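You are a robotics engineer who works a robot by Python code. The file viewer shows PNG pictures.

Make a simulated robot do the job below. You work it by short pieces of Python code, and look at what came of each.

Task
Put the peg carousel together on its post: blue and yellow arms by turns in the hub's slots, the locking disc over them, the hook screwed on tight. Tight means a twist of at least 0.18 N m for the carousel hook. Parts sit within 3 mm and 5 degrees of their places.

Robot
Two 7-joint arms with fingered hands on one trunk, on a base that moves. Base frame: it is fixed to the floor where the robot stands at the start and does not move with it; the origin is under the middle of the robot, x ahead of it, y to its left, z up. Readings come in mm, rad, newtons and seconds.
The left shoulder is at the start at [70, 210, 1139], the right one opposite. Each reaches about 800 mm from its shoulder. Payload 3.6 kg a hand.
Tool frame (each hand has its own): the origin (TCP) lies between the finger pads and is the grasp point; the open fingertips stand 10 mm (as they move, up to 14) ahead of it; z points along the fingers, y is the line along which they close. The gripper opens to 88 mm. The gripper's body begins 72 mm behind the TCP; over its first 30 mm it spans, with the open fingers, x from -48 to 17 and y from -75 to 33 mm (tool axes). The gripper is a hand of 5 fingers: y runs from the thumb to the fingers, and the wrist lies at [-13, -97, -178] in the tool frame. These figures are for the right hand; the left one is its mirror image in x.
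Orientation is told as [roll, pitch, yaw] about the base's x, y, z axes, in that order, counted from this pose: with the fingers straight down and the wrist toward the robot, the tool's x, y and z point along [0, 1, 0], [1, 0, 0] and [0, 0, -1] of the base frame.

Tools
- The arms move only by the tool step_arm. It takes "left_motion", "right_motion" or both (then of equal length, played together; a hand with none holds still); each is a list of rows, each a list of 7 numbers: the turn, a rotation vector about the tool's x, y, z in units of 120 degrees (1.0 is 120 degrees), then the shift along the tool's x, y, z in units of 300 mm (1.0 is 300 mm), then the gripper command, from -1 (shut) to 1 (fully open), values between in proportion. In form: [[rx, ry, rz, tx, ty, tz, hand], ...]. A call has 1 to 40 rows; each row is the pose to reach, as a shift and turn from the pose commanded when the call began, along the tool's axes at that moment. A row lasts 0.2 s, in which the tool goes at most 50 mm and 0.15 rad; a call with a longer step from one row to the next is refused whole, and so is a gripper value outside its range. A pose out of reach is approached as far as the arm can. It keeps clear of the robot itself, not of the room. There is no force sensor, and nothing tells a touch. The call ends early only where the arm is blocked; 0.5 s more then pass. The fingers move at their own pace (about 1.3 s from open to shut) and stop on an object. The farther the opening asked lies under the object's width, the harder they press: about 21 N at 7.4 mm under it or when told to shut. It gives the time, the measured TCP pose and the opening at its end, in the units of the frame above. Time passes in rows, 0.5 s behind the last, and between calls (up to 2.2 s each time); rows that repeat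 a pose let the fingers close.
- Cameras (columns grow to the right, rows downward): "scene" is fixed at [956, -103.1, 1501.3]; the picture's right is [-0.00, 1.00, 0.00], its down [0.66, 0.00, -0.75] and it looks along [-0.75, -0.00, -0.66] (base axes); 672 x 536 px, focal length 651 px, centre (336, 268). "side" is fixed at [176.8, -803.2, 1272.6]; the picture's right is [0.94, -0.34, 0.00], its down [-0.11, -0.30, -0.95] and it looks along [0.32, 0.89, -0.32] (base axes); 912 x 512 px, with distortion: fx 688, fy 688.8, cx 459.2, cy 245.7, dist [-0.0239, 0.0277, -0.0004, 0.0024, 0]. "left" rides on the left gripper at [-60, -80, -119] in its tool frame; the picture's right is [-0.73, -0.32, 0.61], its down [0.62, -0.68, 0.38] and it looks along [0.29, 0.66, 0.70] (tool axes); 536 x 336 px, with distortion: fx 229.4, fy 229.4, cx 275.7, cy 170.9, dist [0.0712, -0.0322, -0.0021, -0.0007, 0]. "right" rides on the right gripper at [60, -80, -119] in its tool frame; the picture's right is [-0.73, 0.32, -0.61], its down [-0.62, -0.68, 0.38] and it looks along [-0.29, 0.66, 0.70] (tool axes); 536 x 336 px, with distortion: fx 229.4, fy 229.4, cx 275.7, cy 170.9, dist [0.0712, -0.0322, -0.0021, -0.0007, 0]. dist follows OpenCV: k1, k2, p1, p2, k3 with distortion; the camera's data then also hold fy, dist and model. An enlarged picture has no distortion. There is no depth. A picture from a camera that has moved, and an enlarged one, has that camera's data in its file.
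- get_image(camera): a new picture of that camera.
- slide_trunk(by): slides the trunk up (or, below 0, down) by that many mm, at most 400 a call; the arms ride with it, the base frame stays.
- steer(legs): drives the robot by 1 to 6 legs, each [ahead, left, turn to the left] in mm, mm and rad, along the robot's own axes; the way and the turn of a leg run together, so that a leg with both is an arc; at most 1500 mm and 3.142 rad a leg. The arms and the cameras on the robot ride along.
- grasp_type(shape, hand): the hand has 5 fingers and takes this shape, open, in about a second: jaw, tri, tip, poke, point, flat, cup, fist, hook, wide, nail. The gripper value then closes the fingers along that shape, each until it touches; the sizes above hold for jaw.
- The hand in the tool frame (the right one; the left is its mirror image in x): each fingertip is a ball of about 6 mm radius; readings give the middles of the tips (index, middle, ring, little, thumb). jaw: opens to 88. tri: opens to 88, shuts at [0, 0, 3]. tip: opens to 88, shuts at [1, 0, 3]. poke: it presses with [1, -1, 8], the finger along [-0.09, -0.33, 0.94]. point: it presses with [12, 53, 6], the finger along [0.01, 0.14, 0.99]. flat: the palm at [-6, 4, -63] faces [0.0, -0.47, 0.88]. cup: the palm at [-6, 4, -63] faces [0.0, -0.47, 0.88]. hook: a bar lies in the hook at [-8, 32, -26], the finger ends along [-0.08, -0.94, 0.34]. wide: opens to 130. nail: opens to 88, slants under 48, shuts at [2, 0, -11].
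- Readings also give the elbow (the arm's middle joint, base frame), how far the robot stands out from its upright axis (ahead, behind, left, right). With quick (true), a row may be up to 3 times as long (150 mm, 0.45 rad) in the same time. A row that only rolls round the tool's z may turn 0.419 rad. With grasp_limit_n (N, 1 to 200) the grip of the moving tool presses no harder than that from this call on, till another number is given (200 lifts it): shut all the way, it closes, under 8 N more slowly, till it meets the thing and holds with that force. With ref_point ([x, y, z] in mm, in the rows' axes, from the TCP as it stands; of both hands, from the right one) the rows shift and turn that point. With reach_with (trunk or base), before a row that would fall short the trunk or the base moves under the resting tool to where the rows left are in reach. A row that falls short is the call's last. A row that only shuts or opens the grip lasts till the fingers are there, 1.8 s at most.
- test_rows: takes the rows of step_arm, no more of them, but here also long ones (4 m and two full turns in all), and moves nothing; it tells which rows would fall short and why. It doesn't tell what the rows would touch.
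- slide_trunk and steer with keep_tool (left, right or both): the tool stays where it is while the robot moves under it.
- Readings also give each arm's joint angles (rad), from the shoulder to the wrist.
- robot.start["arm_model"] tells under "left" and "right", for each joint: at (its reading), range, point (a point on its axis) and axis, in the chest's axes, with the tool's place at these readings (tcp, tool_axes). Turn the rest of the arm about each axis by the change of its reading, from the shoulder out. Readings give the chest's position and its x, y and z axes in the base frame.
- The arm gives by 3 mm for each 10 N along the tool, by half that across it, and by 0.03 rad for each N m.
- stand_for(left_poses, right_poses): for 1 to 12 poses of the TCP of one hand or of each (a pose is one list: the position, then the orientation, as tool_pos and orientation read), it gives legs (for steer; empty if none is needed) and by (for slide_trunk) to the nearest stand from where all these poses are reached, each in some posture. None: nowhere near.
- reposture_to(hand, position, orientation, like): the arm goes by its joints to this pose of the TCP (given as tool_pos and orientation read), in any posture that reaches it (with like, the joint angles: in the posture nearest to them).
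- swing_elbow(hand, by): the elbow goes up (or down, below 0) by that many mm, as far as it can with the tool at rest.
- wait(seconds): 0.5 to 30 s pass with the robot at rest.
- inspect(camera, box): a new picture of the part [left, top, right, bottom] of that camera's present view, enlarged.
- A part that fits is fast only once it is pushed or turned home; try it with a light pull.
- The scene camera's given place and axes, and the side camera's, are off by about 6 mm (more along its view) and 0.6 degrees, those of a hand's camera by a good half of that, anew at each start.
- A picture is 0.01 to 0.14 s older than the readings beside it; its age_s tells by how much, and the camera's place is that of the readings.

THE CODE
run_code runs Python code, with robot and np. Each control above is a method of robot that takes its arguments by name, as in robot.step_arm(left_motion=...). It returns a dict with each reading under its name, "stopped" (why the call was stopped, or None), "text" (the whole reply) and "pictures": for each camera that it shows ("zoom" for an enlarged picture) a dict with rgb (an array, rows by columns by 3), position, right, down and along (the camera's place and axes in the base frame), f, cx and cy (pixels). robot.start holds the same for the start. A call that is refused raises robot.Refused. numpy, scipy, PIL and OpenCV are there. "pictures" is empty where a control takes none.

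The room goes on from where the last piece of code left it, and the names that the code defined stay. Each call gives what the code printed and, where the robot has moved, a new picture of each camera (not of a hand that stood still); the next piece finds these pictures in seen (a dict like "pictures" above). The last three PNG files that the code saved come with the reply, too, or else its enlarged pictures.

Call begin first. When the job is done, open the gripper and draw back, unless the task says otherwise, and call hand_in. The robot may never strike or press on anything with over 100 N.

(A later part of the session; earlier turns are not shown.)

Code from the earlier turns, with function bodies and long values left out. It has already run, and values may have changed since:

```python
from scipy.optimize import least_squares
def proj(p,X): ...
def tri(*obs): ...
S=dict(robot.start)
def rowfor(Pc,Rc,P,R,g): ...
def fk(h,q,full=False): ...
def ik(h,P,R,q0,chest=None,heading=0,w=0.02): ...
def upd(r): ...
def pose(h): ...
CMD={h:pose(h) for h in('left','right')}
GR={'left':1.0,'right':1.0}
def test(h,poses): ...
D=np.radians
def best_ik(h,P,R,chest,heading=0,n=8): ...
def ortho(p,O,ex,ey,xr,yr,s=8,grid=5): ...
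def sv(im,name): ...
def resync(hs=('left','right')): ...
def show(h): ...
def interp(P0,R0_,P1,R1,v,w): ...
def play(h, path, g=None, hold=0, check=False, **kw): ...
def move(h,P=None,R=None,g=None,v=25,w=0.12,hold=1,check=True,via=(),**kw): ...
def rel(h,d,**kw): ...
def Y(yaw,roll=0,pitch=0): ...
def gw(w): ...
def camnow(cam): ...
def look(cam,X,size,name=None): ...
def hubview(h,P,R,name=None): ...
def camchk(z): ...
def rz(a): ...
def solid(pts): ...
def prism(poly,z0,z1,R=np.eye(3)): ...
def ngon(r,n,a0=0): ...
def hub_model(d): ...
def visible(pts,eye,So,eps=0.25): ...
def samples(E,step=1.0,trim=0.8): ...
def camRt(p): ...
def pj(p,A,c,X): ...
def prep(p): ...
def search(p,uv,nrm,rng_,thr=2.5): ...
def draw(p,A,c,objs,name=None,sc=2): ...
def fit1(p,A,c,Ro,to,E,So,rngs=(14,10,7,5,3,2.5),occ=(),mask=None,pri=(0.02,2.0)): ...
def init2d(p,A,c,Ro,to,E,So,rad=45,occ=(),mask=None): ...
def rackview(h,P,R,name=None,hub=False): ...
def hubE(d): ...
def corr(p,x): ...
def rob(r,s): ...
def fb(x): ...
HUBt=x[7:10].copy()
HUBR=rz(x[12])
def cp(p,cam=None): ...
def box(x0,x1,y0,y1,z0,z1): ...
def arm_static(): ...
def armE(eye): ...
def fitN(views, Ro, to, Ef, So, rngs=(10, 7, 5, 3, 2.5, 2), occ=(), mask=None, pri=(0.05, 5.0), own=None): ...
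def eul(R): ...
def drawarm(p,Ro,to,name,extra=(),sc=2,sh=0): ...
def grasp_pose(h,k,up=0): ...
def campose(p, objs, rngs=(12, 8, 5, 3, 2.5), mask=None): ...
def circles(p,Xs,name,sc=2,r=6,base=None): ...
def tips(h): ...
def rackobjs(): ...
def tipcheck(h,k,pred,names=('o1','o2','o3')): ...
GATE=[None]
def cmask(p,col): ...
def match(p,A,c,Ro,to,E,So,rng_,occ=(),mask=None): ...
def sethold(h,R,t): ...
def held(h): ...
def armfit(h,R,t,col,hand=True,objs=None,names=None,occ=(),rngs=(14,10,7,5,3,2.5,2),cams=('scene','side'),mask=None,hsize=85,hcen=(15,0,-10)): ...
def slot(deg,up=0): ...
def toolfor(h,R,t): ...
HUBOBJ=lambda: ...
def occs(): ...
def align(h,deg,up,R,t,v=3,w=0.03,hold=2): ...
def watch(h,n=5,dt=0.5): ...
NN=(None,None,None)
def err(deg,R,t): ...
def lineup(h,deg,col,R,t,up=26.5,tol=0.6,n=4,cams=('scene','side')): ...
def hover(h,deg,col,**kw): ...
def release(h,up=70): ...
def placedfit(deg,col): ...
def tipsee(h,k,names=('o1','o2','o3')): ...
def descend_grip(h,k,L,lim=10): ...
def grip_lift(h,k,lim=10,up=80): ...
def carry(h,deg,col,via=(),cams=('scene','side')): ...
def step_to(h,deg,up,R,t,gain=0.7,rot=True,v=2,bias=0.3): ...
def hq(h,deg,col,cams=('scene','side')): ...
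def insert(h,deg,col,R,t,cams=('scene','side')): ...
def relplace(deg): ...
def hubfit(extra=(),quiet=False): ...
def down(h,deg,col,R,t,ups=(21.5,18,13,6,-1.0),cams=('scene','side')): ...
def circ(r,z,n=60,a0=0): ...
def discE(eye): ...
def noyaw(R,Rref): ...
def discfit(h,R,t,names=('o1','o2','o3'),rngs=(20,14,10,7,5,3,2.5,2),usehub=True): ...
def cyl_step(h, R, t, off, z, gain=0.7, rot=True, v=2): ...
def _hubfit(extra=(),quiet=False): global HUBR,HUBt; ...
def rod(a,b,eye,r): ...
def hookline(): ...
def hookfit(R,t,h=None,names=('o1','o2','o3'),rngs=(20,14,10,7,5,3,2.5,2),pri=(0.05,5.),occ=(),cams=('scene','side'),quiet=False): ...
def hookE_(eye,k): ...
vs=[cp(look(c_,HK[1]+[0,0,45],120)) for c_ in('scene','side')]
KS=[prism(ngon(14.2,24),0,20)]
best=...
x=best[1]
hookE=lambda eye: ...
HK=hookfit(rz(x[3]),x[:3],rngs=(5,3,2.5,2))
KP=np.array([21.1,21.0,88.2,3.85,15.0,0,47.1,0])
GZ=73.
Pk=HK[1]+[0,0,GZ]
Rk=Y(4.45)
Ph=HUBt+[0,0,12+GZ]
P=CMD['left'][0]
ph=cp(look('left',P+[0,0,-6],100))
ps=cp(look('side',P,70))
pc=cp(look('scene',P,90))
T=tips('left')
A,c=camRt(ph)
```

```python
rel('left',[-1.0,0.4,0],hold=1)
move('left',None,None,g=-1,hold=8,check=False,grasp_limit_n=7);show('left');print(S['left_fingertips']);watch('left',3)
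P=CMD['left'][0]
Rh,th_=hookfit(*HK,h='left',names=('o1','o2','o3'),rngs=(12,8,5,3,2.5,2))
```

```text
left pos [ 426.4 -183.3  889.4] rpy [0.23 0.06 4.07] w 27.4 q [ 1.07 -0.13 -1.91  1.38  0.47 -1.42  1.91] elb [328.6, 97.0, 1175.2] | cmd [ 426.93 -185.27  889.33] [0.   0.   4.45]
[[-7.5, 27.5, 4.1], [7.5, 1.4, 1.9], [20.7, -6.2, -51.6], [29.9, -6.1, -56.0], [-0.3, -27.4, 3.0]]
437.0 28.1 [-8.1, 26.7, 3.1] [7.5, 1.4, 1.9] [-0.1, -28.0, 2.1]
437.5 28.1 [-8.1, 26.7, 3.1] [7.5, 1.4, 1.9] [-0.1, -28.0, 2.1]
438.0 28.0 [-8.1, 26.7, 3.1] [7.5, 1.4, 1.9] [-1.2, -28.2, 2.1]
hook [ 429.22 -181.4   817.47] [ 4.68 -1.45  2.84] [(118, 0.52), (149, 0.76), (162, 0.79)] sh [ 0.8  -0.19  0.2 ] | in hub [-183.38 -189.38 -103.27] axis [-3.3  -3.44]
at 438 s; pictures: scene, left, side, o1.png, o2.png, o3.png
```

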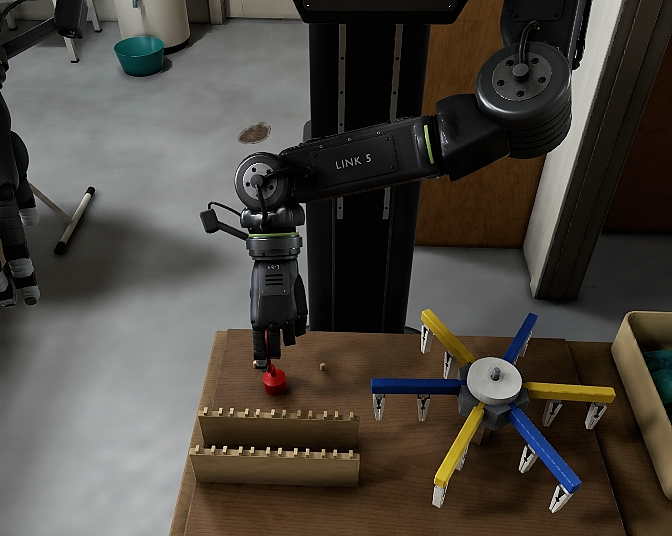

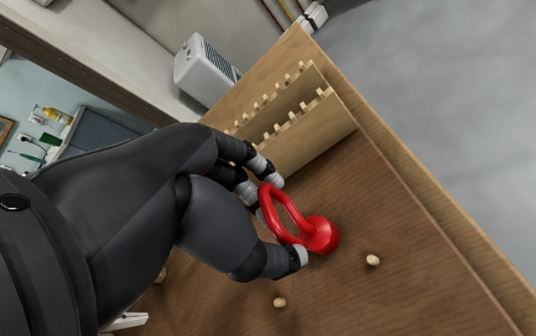

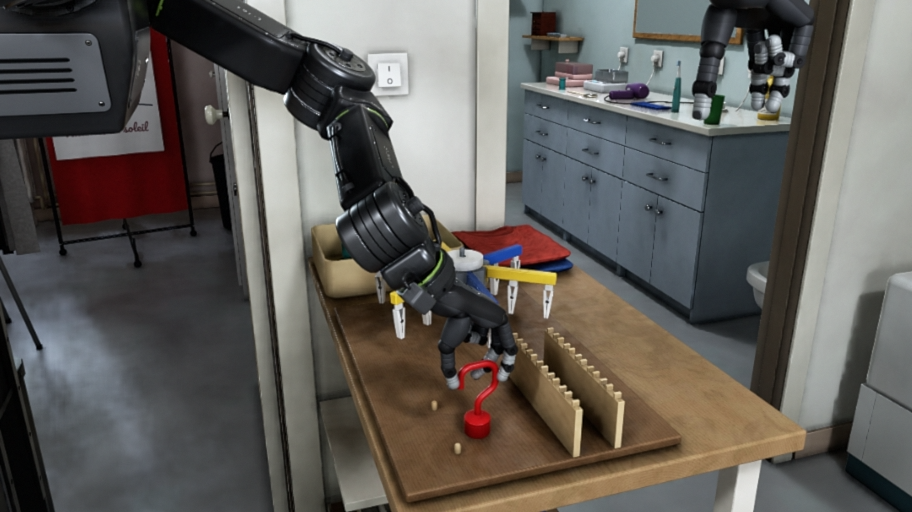

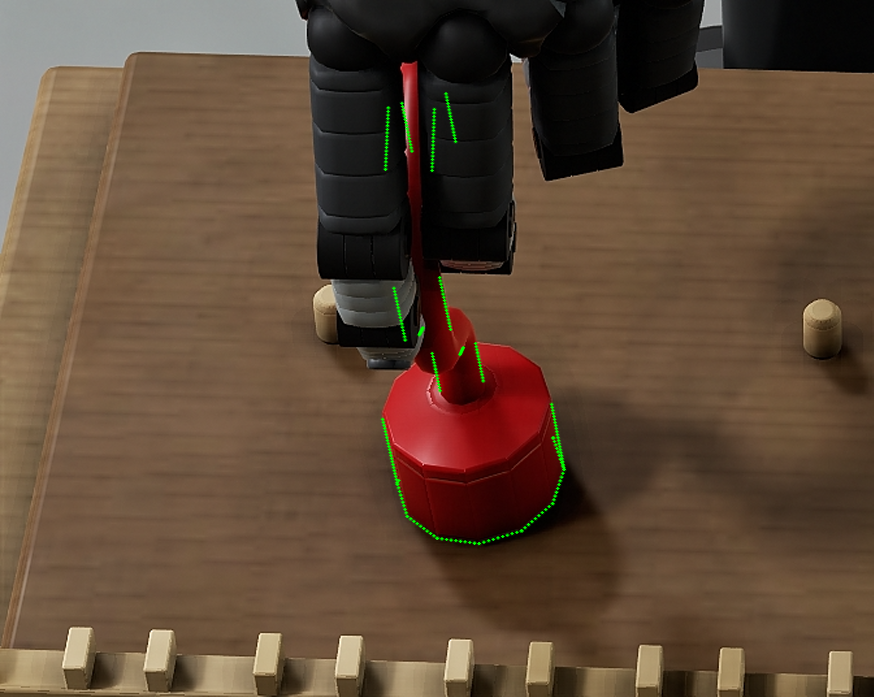

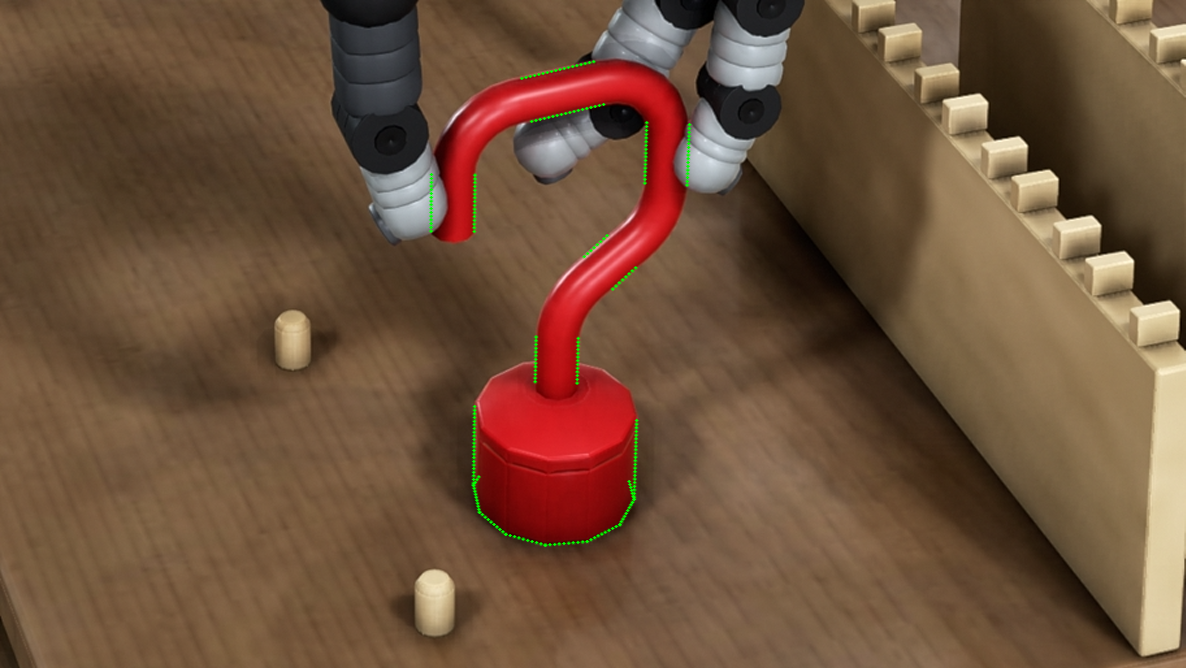

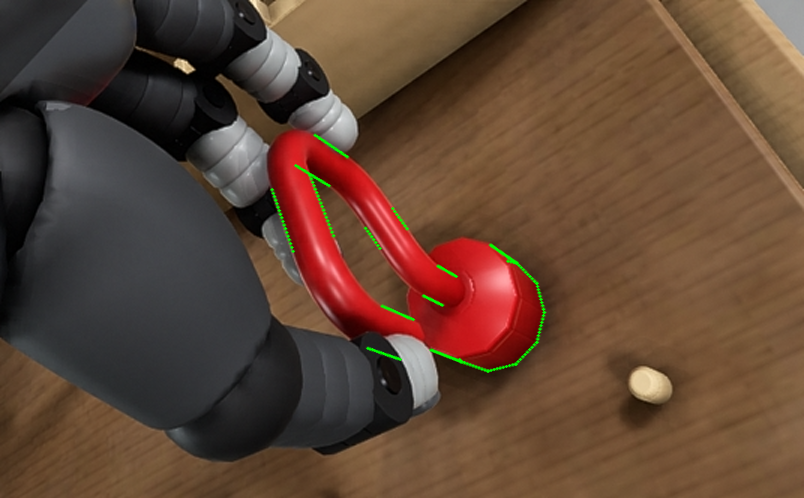

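```python
move('left',None,None,g=gw(46),hold=5,check=False);print(S['left_gripper_width'],S['left_fingertips'])
move('left',None,None,g=gw(70),hold=5,check=False);print(S['left_gripper_width'],S['left_fingertips'])
HK=hookfit(Rh,th_,names=NN)
rel('left',[0,0,55],v=8)
r=upd(robot.grasp_type(shape='tip',hand='left'));GR['left']=1
move('left',None,None,g=gw(62),hold=6,check=False);show('left');print(S['left_fingertips'])
HK=hookfit(*HK,names=('o1','o2'))
P=CMD['left'][0];ps=cp(look('side',P,90));circles(ps,tips('left'),'o3',1);
```

```text
47.2 [[-6.9, 29.7, 4.0], [6.9, 29.2, 2.9], [21.1, -6.0, -46.8], [30.7, -6.4, -52.0], [-0.1, -29.8, 2.3]]
69.8 [[-7.0, 41.5, 4.0], [7.2, 40.3, 2.7], [21.1, -6.0, -46.8], [30.7, -6.4, -52.0], [0.3, -42.4, 1.9]]
hook [ 432.8  -181.64  816.51] [  0.49  -0.02 -12.49] [(83, 0.42), (174, 0.92)] sh [0. 0. 0.] | in hub [-180.32 -191.25 -104.21] axis [-0.35 -0.17]
left pos [ 427.3 -184.7  942.9] rpy [0.23 0.06 4.07] w 62.5 q [ 1.33 -0.17 -2.02  1.52  0.71 -1.42  2.04] elb [357.1, 88.9, 1244.7] | cmd [ 426.93 -185.27  944.33] [0.   0.   4.45]
[[-0.1, 37.0, 2.8], [6.5, -2.6, -39.6], [21.1, -6.0, -46.8], [29.9, -7.4, -51.7], [0.1, -38.1, 3.3]]
hook [ 432.77 -181.7   816.37] [ -0.09   0.08 -13.05] [(152, 0.7), (176, 0.91)] sh [0. 0. 0.] | in hub [-180.37 -191.29 -104.35] axis [0.1  0.21]
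at 447 s; pictures: scene, left, side, o1.png, o2.png, o3.png
```

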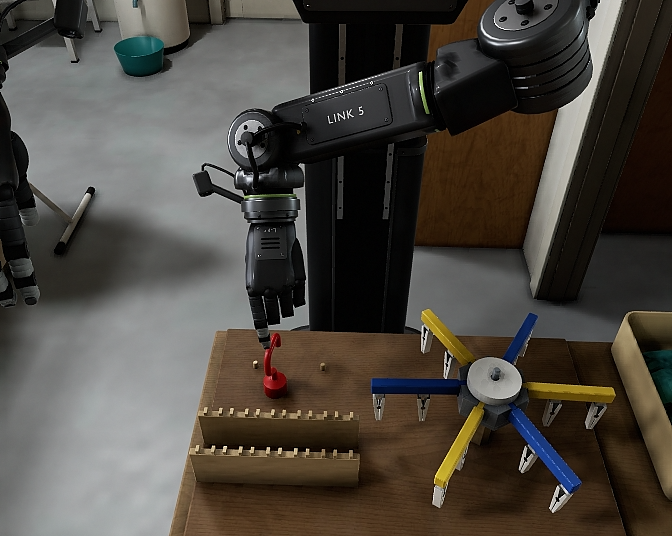

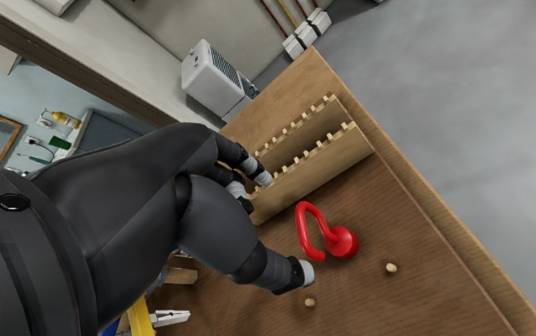

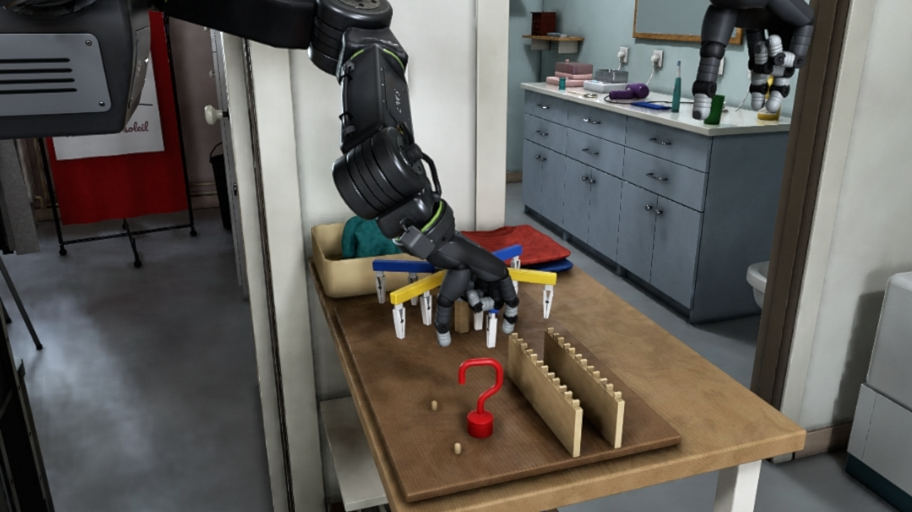

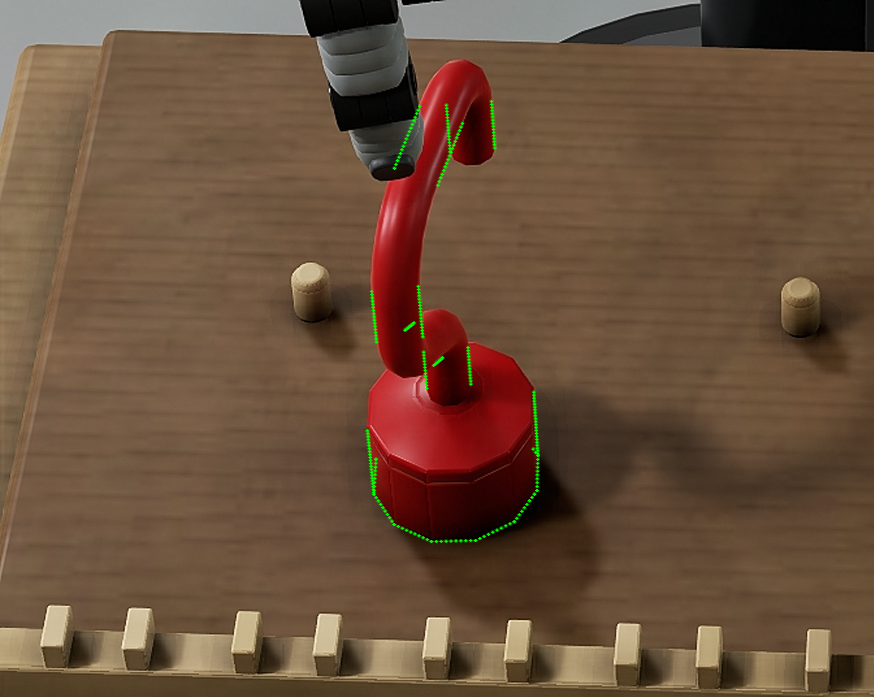

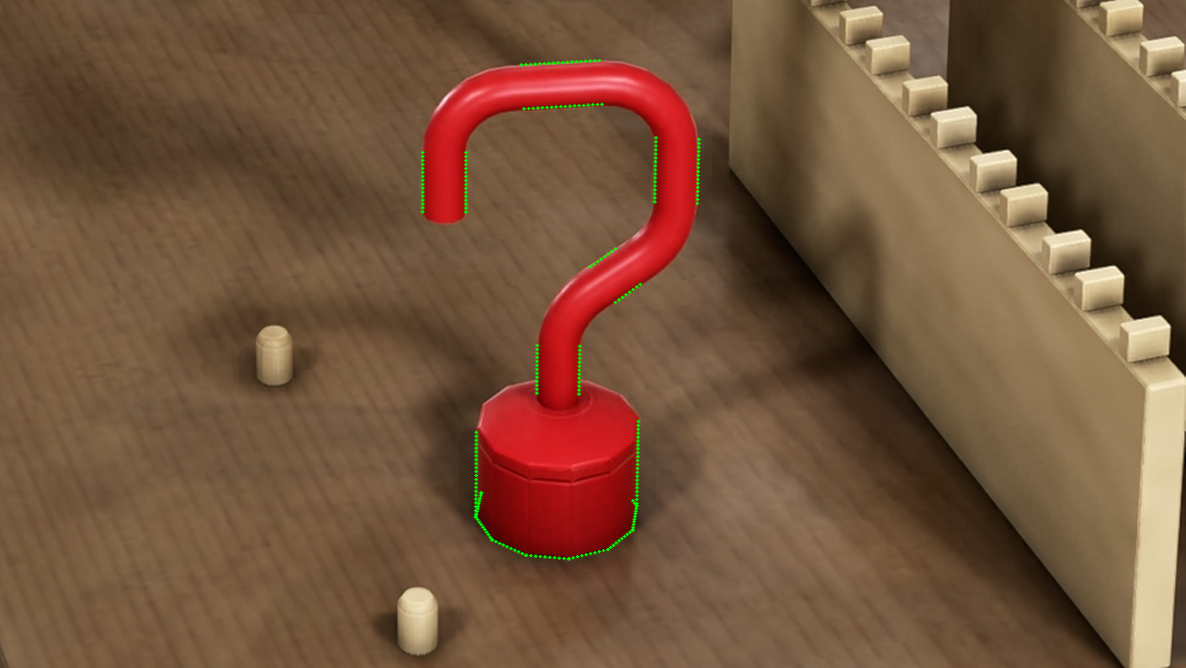

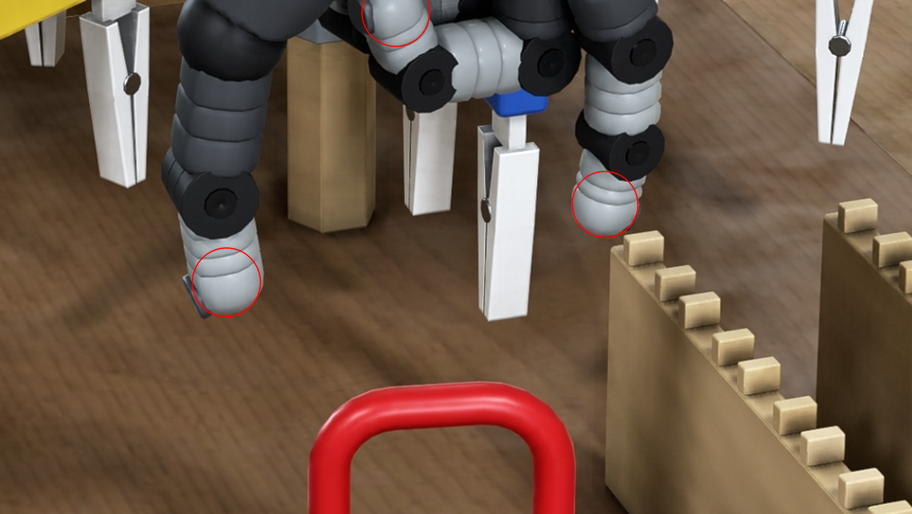

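```python
GZ=75.5
Pk=HK[1]+[0,0,GZ];Rk=Y(eul(HK[0])[2])
move('left',Pk+[0,0,3],Rk,via=[(Pk+[0,0,45],Rk)],v=6,w=0.08,hold=1);move('left',None,None,g=gw(57),hold=4,check=False);show('left');print(S['left_fingertips'])
def tips2(h):
    P,R=pose(h);return [P+R@np.array(S[h+'_fingertips'][i]) for i in(0,4)]
P=CMD['left'][0]
ph=cp(look('left',P+[0,0,-6],100));ps=cp(look('side',P,70));pc=cp(look('scene',P,90))
GATE[0]='r';ph=campose(ph,[(HK[0],HK[1],hookE,KS)]);GATE[0]=None;print(ph['info'])
T=tips2('left');print([HK[0].T@(X-HK[1]) for X in T],[proj(p,T) for p in(ph,ps,pc)])
A,c=camRt(ph);circles(ph,T,'o1',base=draw(ph,A,c,[(HK[0],HK[1],hookE(HK[0].T@(c-HK[1])),KS)]));circles(ps,T,'o2',1);circles(pc,T,'o3',1);
```

```text
left pos [ 433.8 -179.9  894.2] rpy [  0.23   0.23 -13.12] w 57.1 q [ 1.07 -0.02 -1.88  1.47  0.4  -1.24  1.64] elb [334.8, 130.2, 1175.2] | cmd [ 432.77 -181.7   894.87] [  0.     0.   -13.05]
[[0.1, 34.1, 3.0], [6.5, -2.6, -39.6], [21.1, -6.0, -46.8], [29.9, -7.4, -51.7], [-0.5, -34.9, 3.0]]
(178, 0.94, array([0.16, 0.76, 1.74]), array([ 2.7, -1.5,  0.6]))
[array([34.57,  1.93, 74.75]), array([-34.43,   1.42,  74.92])] [array([[224.84,  95.77],
       [304.31, 287.73]]), array([[607.89, 223.02],
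       [237.53, 245.63]]), array([[302.98, 380.6 ],
       [399.28, 130.23]])]
at 451 s; pictures: scene, left, side, o1.png, o2.png, o3.png
```

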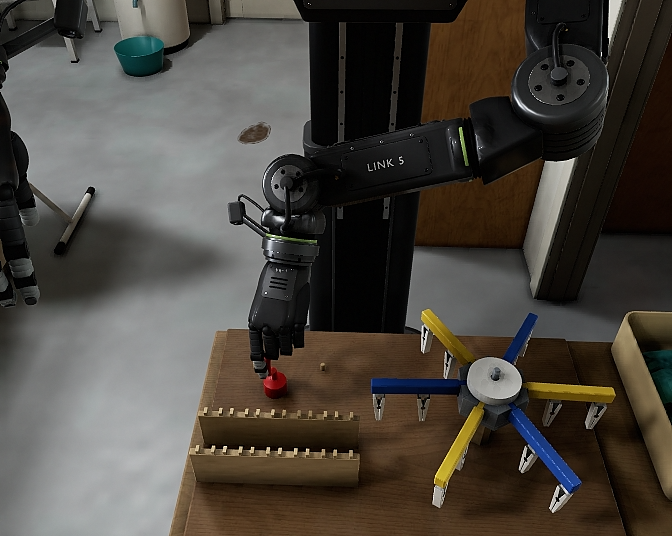

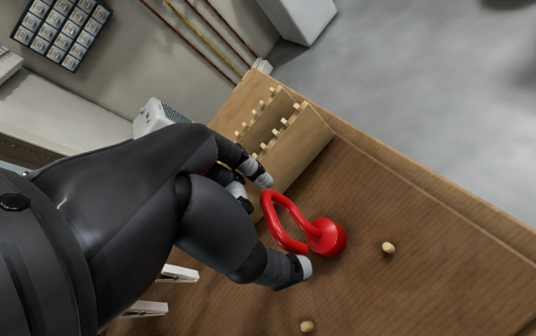

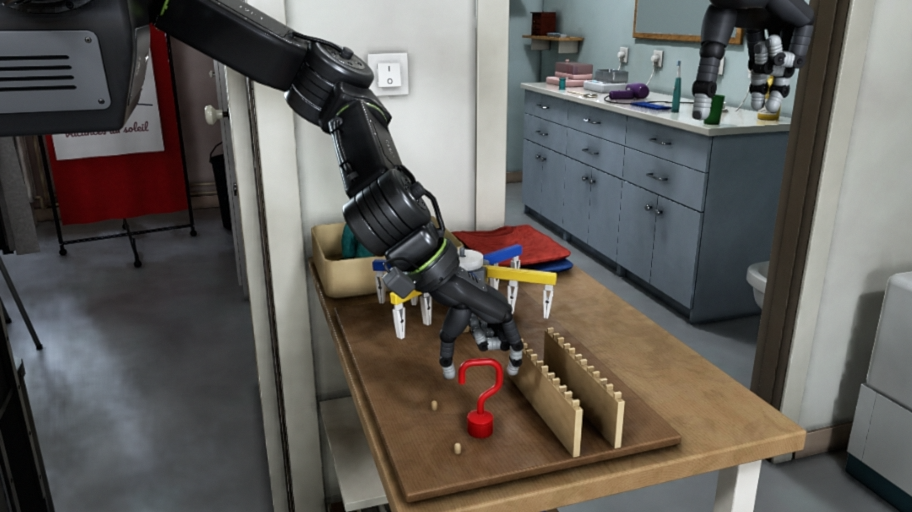

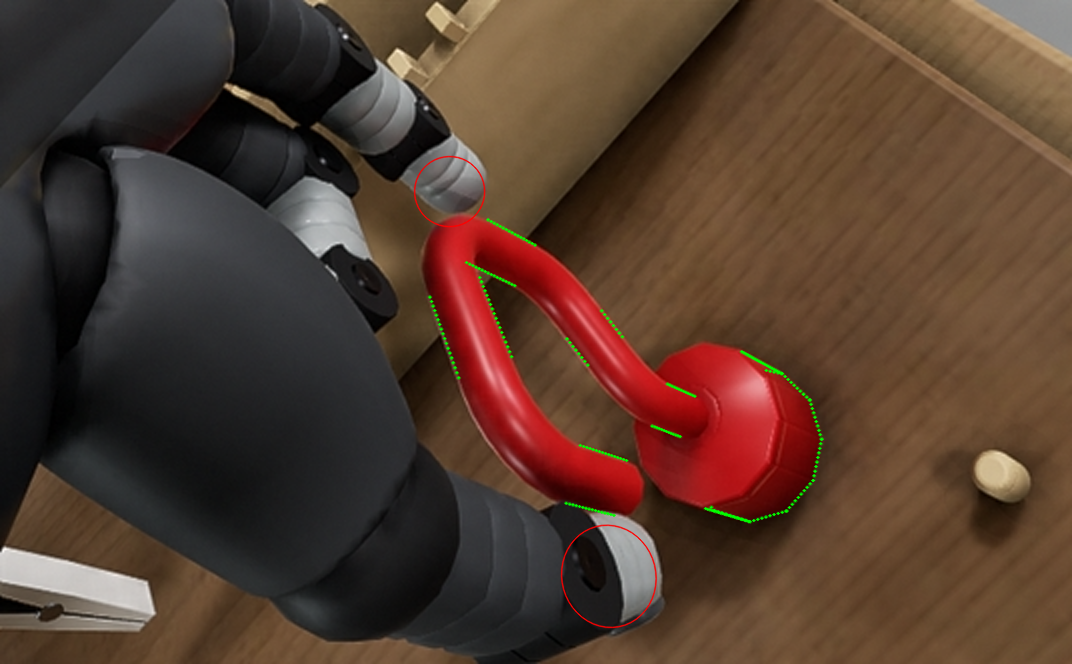

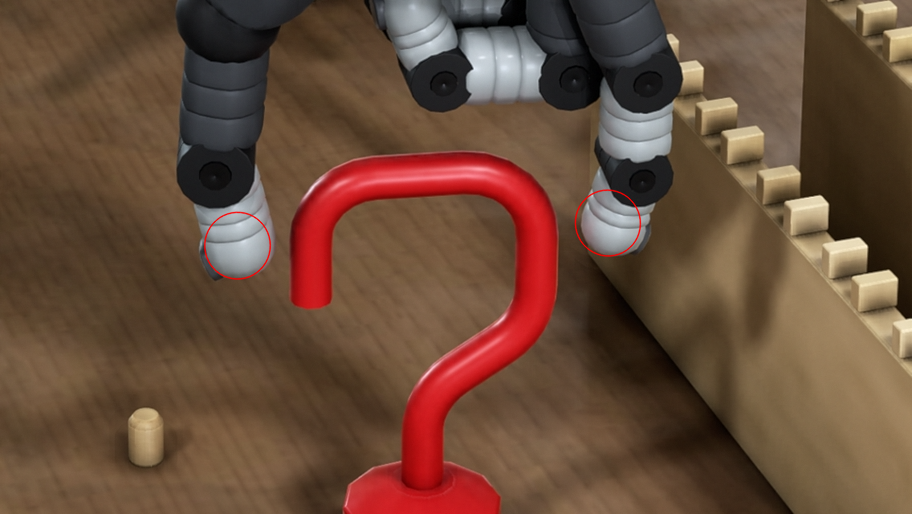

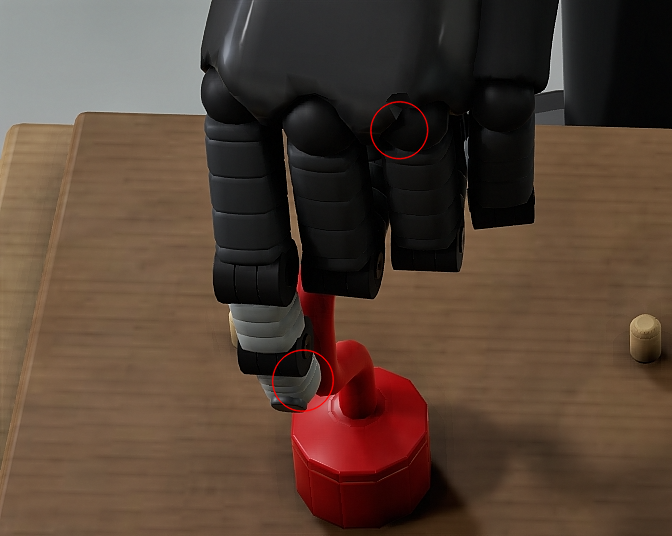

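```python
ix,e=tri((ph,454/2,182/2),(ps,611,227),(pc,293,380));print('index',HK[0].T@(ix-HK[1]),e)
th,e=tri((ph,613/2,566/2),(ps,238,245));print('thumb',HK[0].T@(th-HK[1]),e)
A,c=camRt(ph);TIP2=np.array([A@(ix-c),A@(th-c)]);print(TIP2)
```

```text
index [35.01  0.11 75.07] [0.25, 0.26, 0.12]
thumb [-34.37  -0.34  76.12] [0.17, 0.17]
[[ -7.09   8.79 179.11]
 [ 14.79  55.07 132.26]]
at 451 s; pictures: none, as the robot has not moved
```

```python
def tipsH(R,t):
    ph=cp(look('left',CMD['left'][0]+[0,0,-6],100));GATE[0]='r'
    try: ph=campose(ph,[(R,t,hookE,KS)])
    finally: GATE[0]=None
    A,c=camRt(ph);L=(TIP2@A+c-t)@R;print('tips in hook frame',L[0],L[1],ph['info'][:2]);return L
rel('left',[-0.3,0,-3],v=2,hold=2);L=tipsH(*HK)
for i in range(2):
    if abs(L[:,1].mean())>0.6: rel('left',HK[0]@[0,-0.7*L[:,1].mean(),0],hold=2);L=tipsH(*HK)
move('left',None,None,g=-1,hold=8,check=False,grasp_limit_n=8);show('left');print(S['left_fingertips']);watch('left',3)
Rh,th_=hookfit(*HK,h='left',names=('o1','o2','o3'),rngs=(12,8,5,3,2.5,2))
```

```text
tips in hook frame [35.05  0.13 73.65] [-34.34  -0.27  74.68] (178, 0.94)
left pos [ 432.2 -180.6  892.8] rpy [  0.23   0.23 -13.12] w 43.1 q [ 1.07 -0.02 -1.88  1.47  0.4  -1.23  1.64] elb [334.4, 129.8, 1176.7] | cmd [ 432.47 -181.7   891.87] [  0.     0.   -13.05]
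[[-0.5, 26.6, 3.1], [7.4, -1.8, -49.1], [21.5, -4.2, -55.7], [31.0, -4.7, -59.5], [-0.7, -28.8, 2.0]]
454.7 43.0 [-0.5, 26.6, 3.1] [7.4, -1.8, -49.1] [-0.7, -28.8, 2.0]
455.2 43.0 [-0.5, 26.6, 3.1] [7.4, -1.8, -49.1] [-0.7, -28.8, 2.0]
455.7 43.0 [-0.5, 26.6, 3.1] [7.4, -1.8, -49.1] [-0.7, -28.8, 2.0]
hook [ 433.23 -181.81  816.67] [  0.18  -0.24 -12.78] [(110, 0.53), (164, 0.84), (165, 0.88)] sh [ 0.93 -1.01 -0.34] | in hub [-180.02 -191.6  -104.05] axis [-0.32  0.21]
at 456 s; pictures: scene, left, side, o1.png, o2.png, o3.png
```

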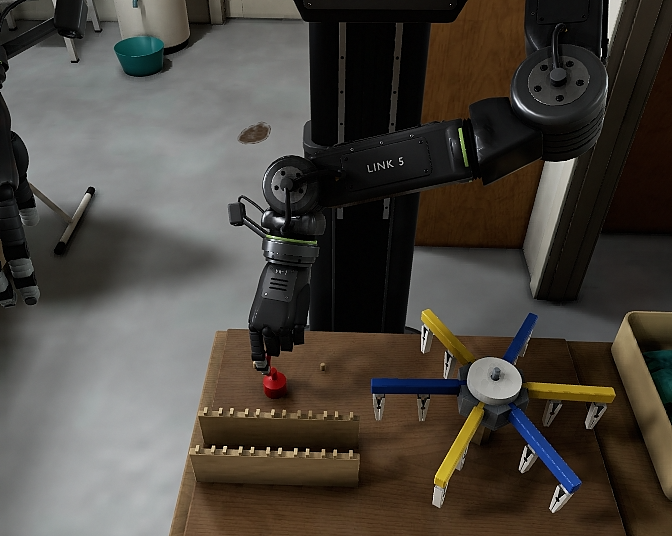

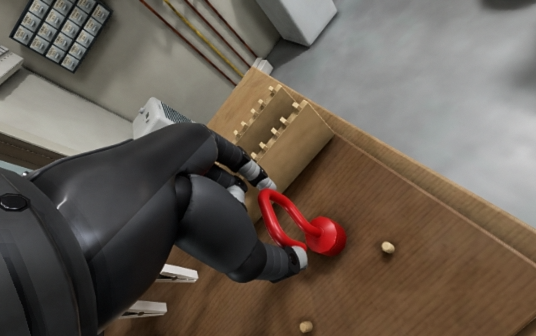

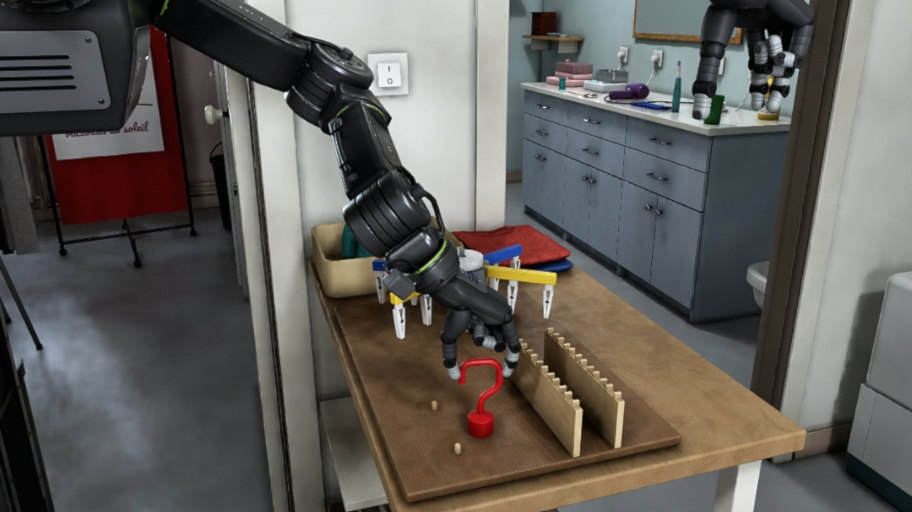

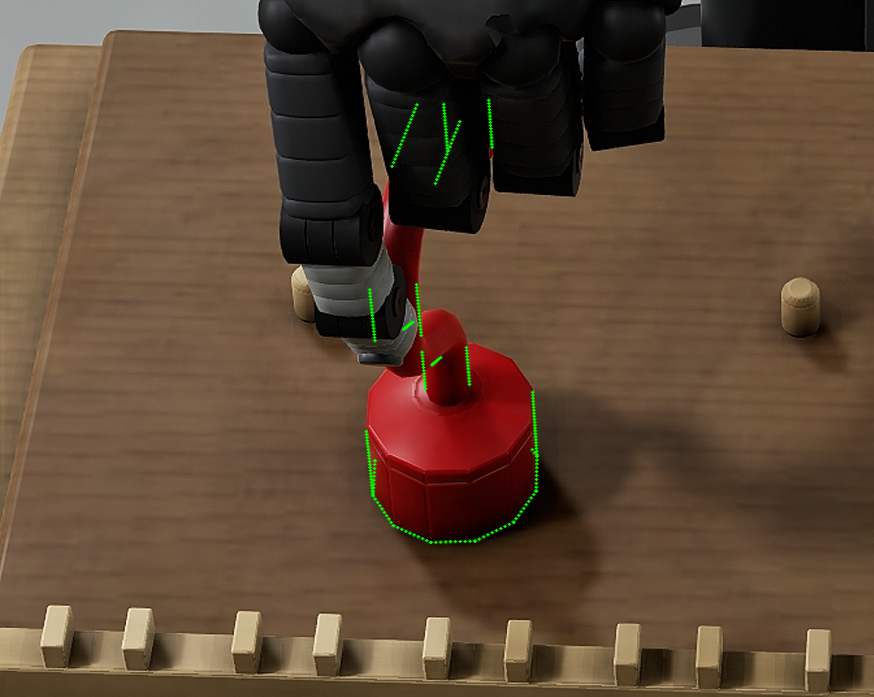

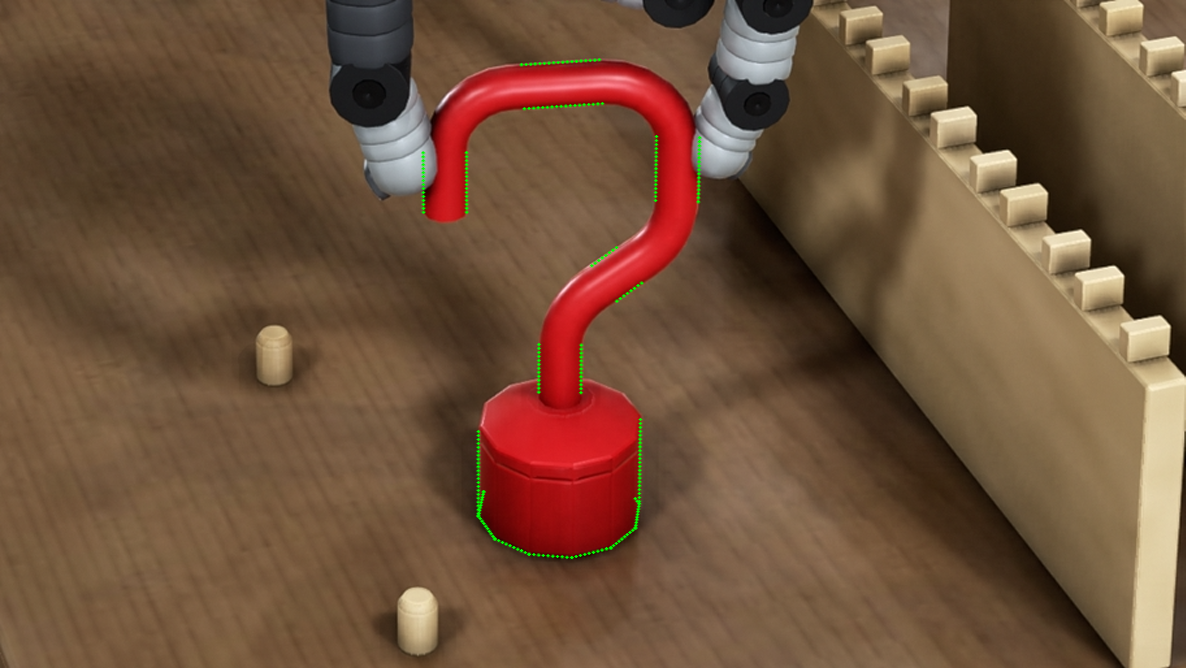

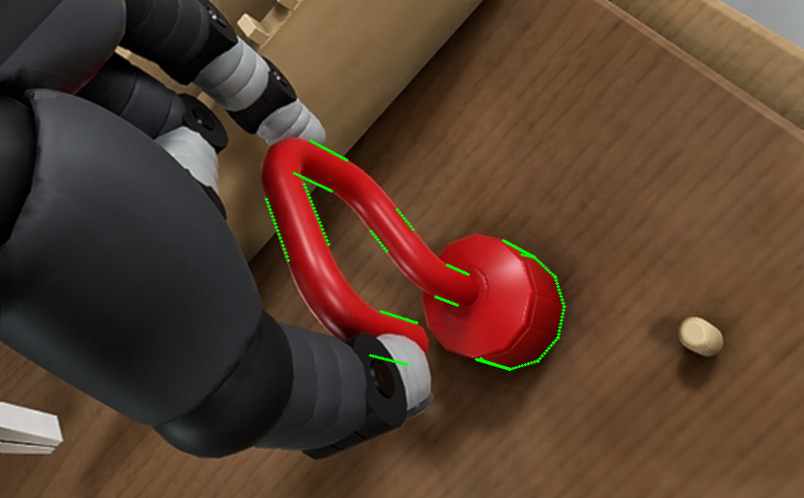

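```python
sethold('left',Rh,th_)
rel('left',[0,0,5],v=2,hold=2)
for i in range(3):
    Rh,th_=hookfit(*held('left'),h='left',names=NN,rngs=(12,8,5,3,2.5,2));sethold('left',Rh,th_)
    upd(robot.wait(seconds=5));print(S['clock'],S['left_gripper_width'],S['left_fingertips'][0],S['left_fingertips'][4])
Rh,th_=hookfit(*held('left'),h='left',names=(None,'o2',None),rngs=(12,8,5,3,2.5,2));sethold('left',Rh,th_)
```

```text
hook [ 433.28 -181.95  821.62] [  0.14  -0.26 -12.75] [(116, 0.57), (164, 0.86), (166, 0.9)] sh [1.61 0.81 0.78] | in hub [-180.04 -191.73  -99.1 ] axis [-0.31  0.26]
461.8 43.0 [-0.5, 26.6, 3.1] [-0.7, -28.8, 2.0]
hook [ 432.98 -182.08  821.66] [  0.06  -0.24 -12.48] [(116, 0.58), (165, 0.87), (165, 0.89)] sh [1.58 0.79 0.92] | in hub [-180.37 -191.71  -99.06] axis [-0.24  0.31]
466.8 43.0 [-0.5, 26.6, 3.1] [-0.7, -28.8, 2.0]
hook [ 432.97 -182.07  821.66] [  0.06  -0.21 -12.52] [(115, 0.55), (165, 0.87), (165, 0.9)] sh [1.55 0.79 0.9 ] | in hub [-180.36 -191.69  -99.06] axis [-0.22  0.29]
471.8 43.0 [-0.5, 26.6, 3.1] [-0.7, -28.8, 2.0]
hook [ 433.09 -182.36  821.61] [ -0.02  -0.39 -12.17] [(114, 0.55), (165, 0.86), (166, 0.89)] sh [1.59 0.83 0.78] | in hub [-180.4  -192.01  -99.12] axis [-0.31  0.46]
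at 472 s; pictures: scene, left, side, o2.png
```

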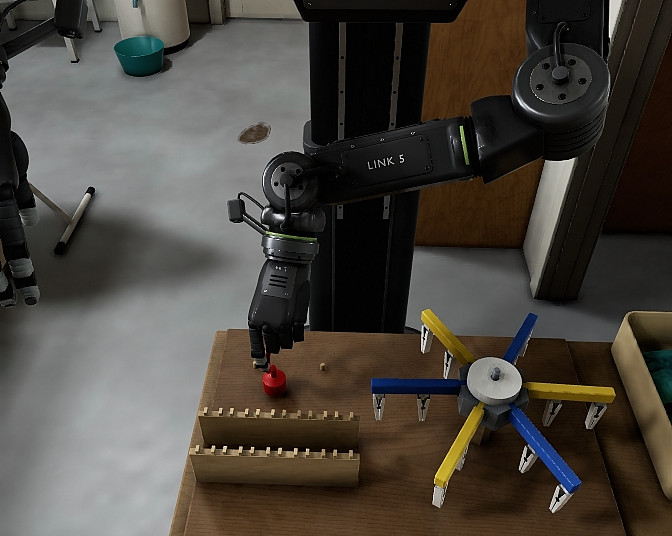

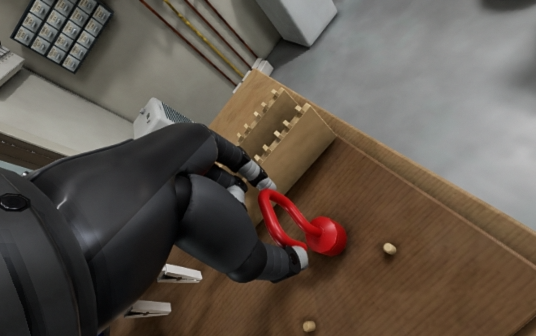

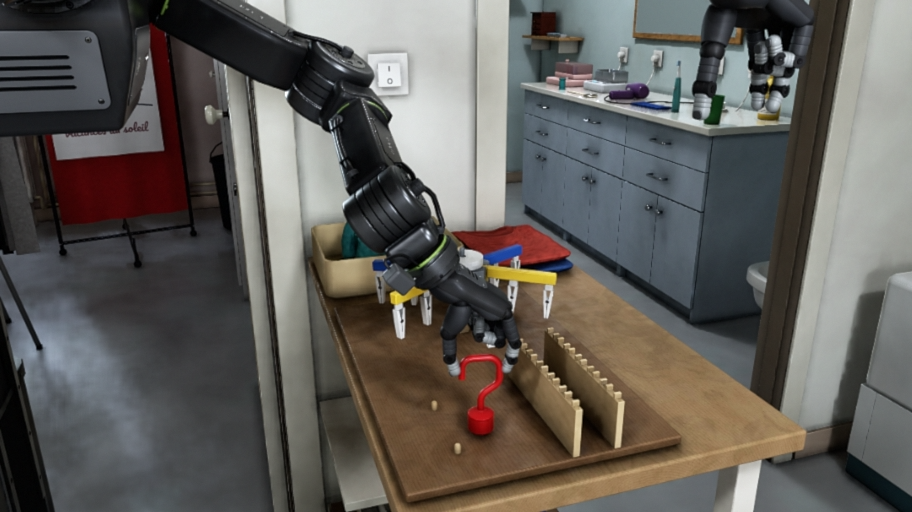

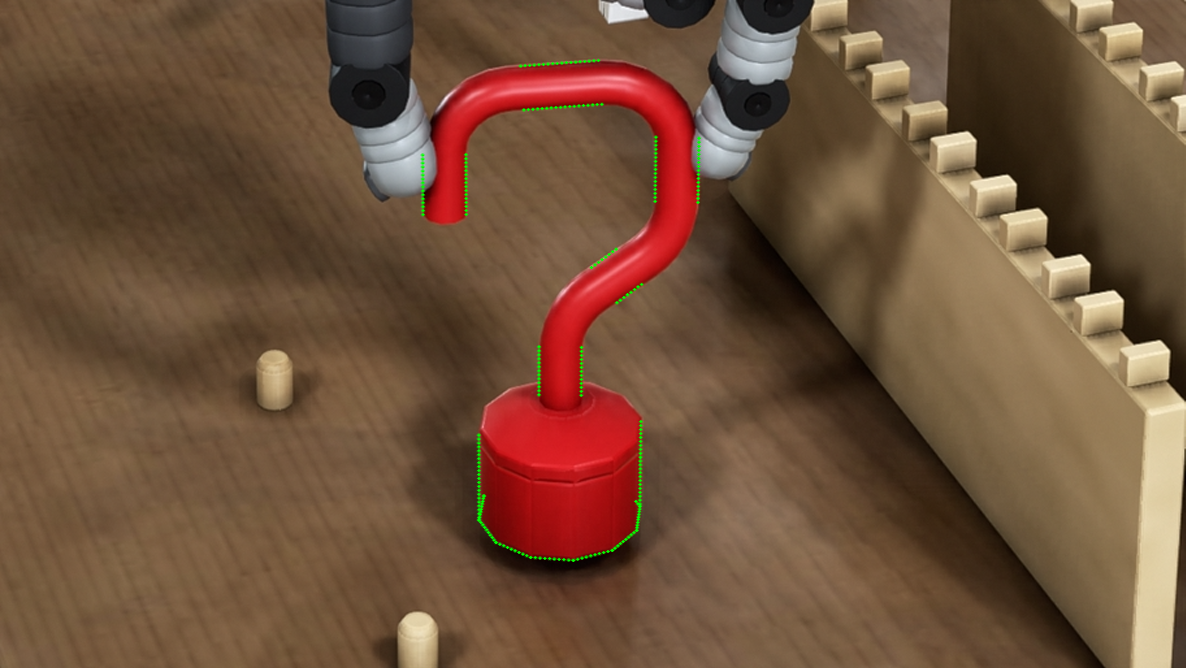

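```python
def hookgoal(yaw,z): return noyaw(HUBR,rz(D(yaw))),HUBt+HUBR@[0,0,z]
P1,R1=toolfor('left',*hookgoal(0,55));Pc=CMD['left'][0].copy()
move('left',P1,R1,via=[(np.array([Pc[0],Pc[1],P1[2]]),None)],v=12,w=0.08,hold=2);show('left')
Rh,th_=hookfit(*held('left'),h='left',names=NN);sethold('left',Rh,th_)
move('left',*toolfor('left',*hookgoal(45,40)),v=8,w=0.08,hold=2);show('left')
Rh,th_=hookfit(*held('left'),h='left',names=NN);sethold('left',Rh,th_)
move('left',*toolfor('left',*hookgoal(90,34)),v=8,w=0.08,hold=2);show('left');print(S['stands out'])
hubfit();Rh,th_=hookfit(*held('left'),h='left');sethold('left',Rh,th_)
```

```text
left pos [ 504.8   70.7 1052.5] rpy [ 0.4   0.52 -0.97] w 42.6 q [ 1.74  0.68 -2.1   2.06  0.78 -1.1   1.66] elb [322.1, 338.7, 1356.9] | cmd [ 504.22   71.2  1051.58] [ 0.18  0.5  -0.88]
hook [504.62  70.88 976.27] [ 0.89 -0.7  -2.43] [(145, 0.65), (161, 0.84), (166, 0.89)] sh [-0.33 -0.77  0.68] | in hub [ 0.25 -0.19 54.96] axis [-1.07 -0.22]
left pos [ 502.6   72.9 1036.1] rpy [-0.34  1.03 46.35] w 42.4 q [ 1.89  0.29 -2.32  1.87  1.2  -1.32  2.47] elb [361.5, 233.6, 1399.5] | cmd [ 503.74   72.16 1036.61] [-0.5   1.18 46.53]
hook [503.7   68.85 960.95] [-0.61  0.12 47.29] [(166, 0.87), (151, 0.74), (156, 0.85)] sh [-0.13 -1.41  1.9 ] | in hub [-1.49 -1.61 39.65] axis [-0.12  0.82]
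left pos [ 504.1   74.7 1030.9] rpy [ 0.06  0.92 88.98] w 42.4 q [ 1.89  0.08 -2.41  1.54  1.77 -1.41  2.81] elb [366.0, 169.9, 1400.4] | cmd [ 503.02   73.07 1031.  ] [ 0.24  0.91 89.25]
[665.0, 267.0, 283.0, 530.0]
hub [0.15 0.07 0.11] [ 0.06  0.01 -0.49] [(371, 0.92), (334, 0.88)]
hook [503.59  71.43 954.87] [ 0.05 -0.49 89.6 ] [(163, 0.78), (147, 0.7), (148, 0.76)] sh [ 2.44 -0.91  1.46] | in hub [-0.35  0.57 33.56] axis [-0.17 -0.4 ]
at 485 s; pictures: scene, left, side, o1.png, o2.png, o3.png
```

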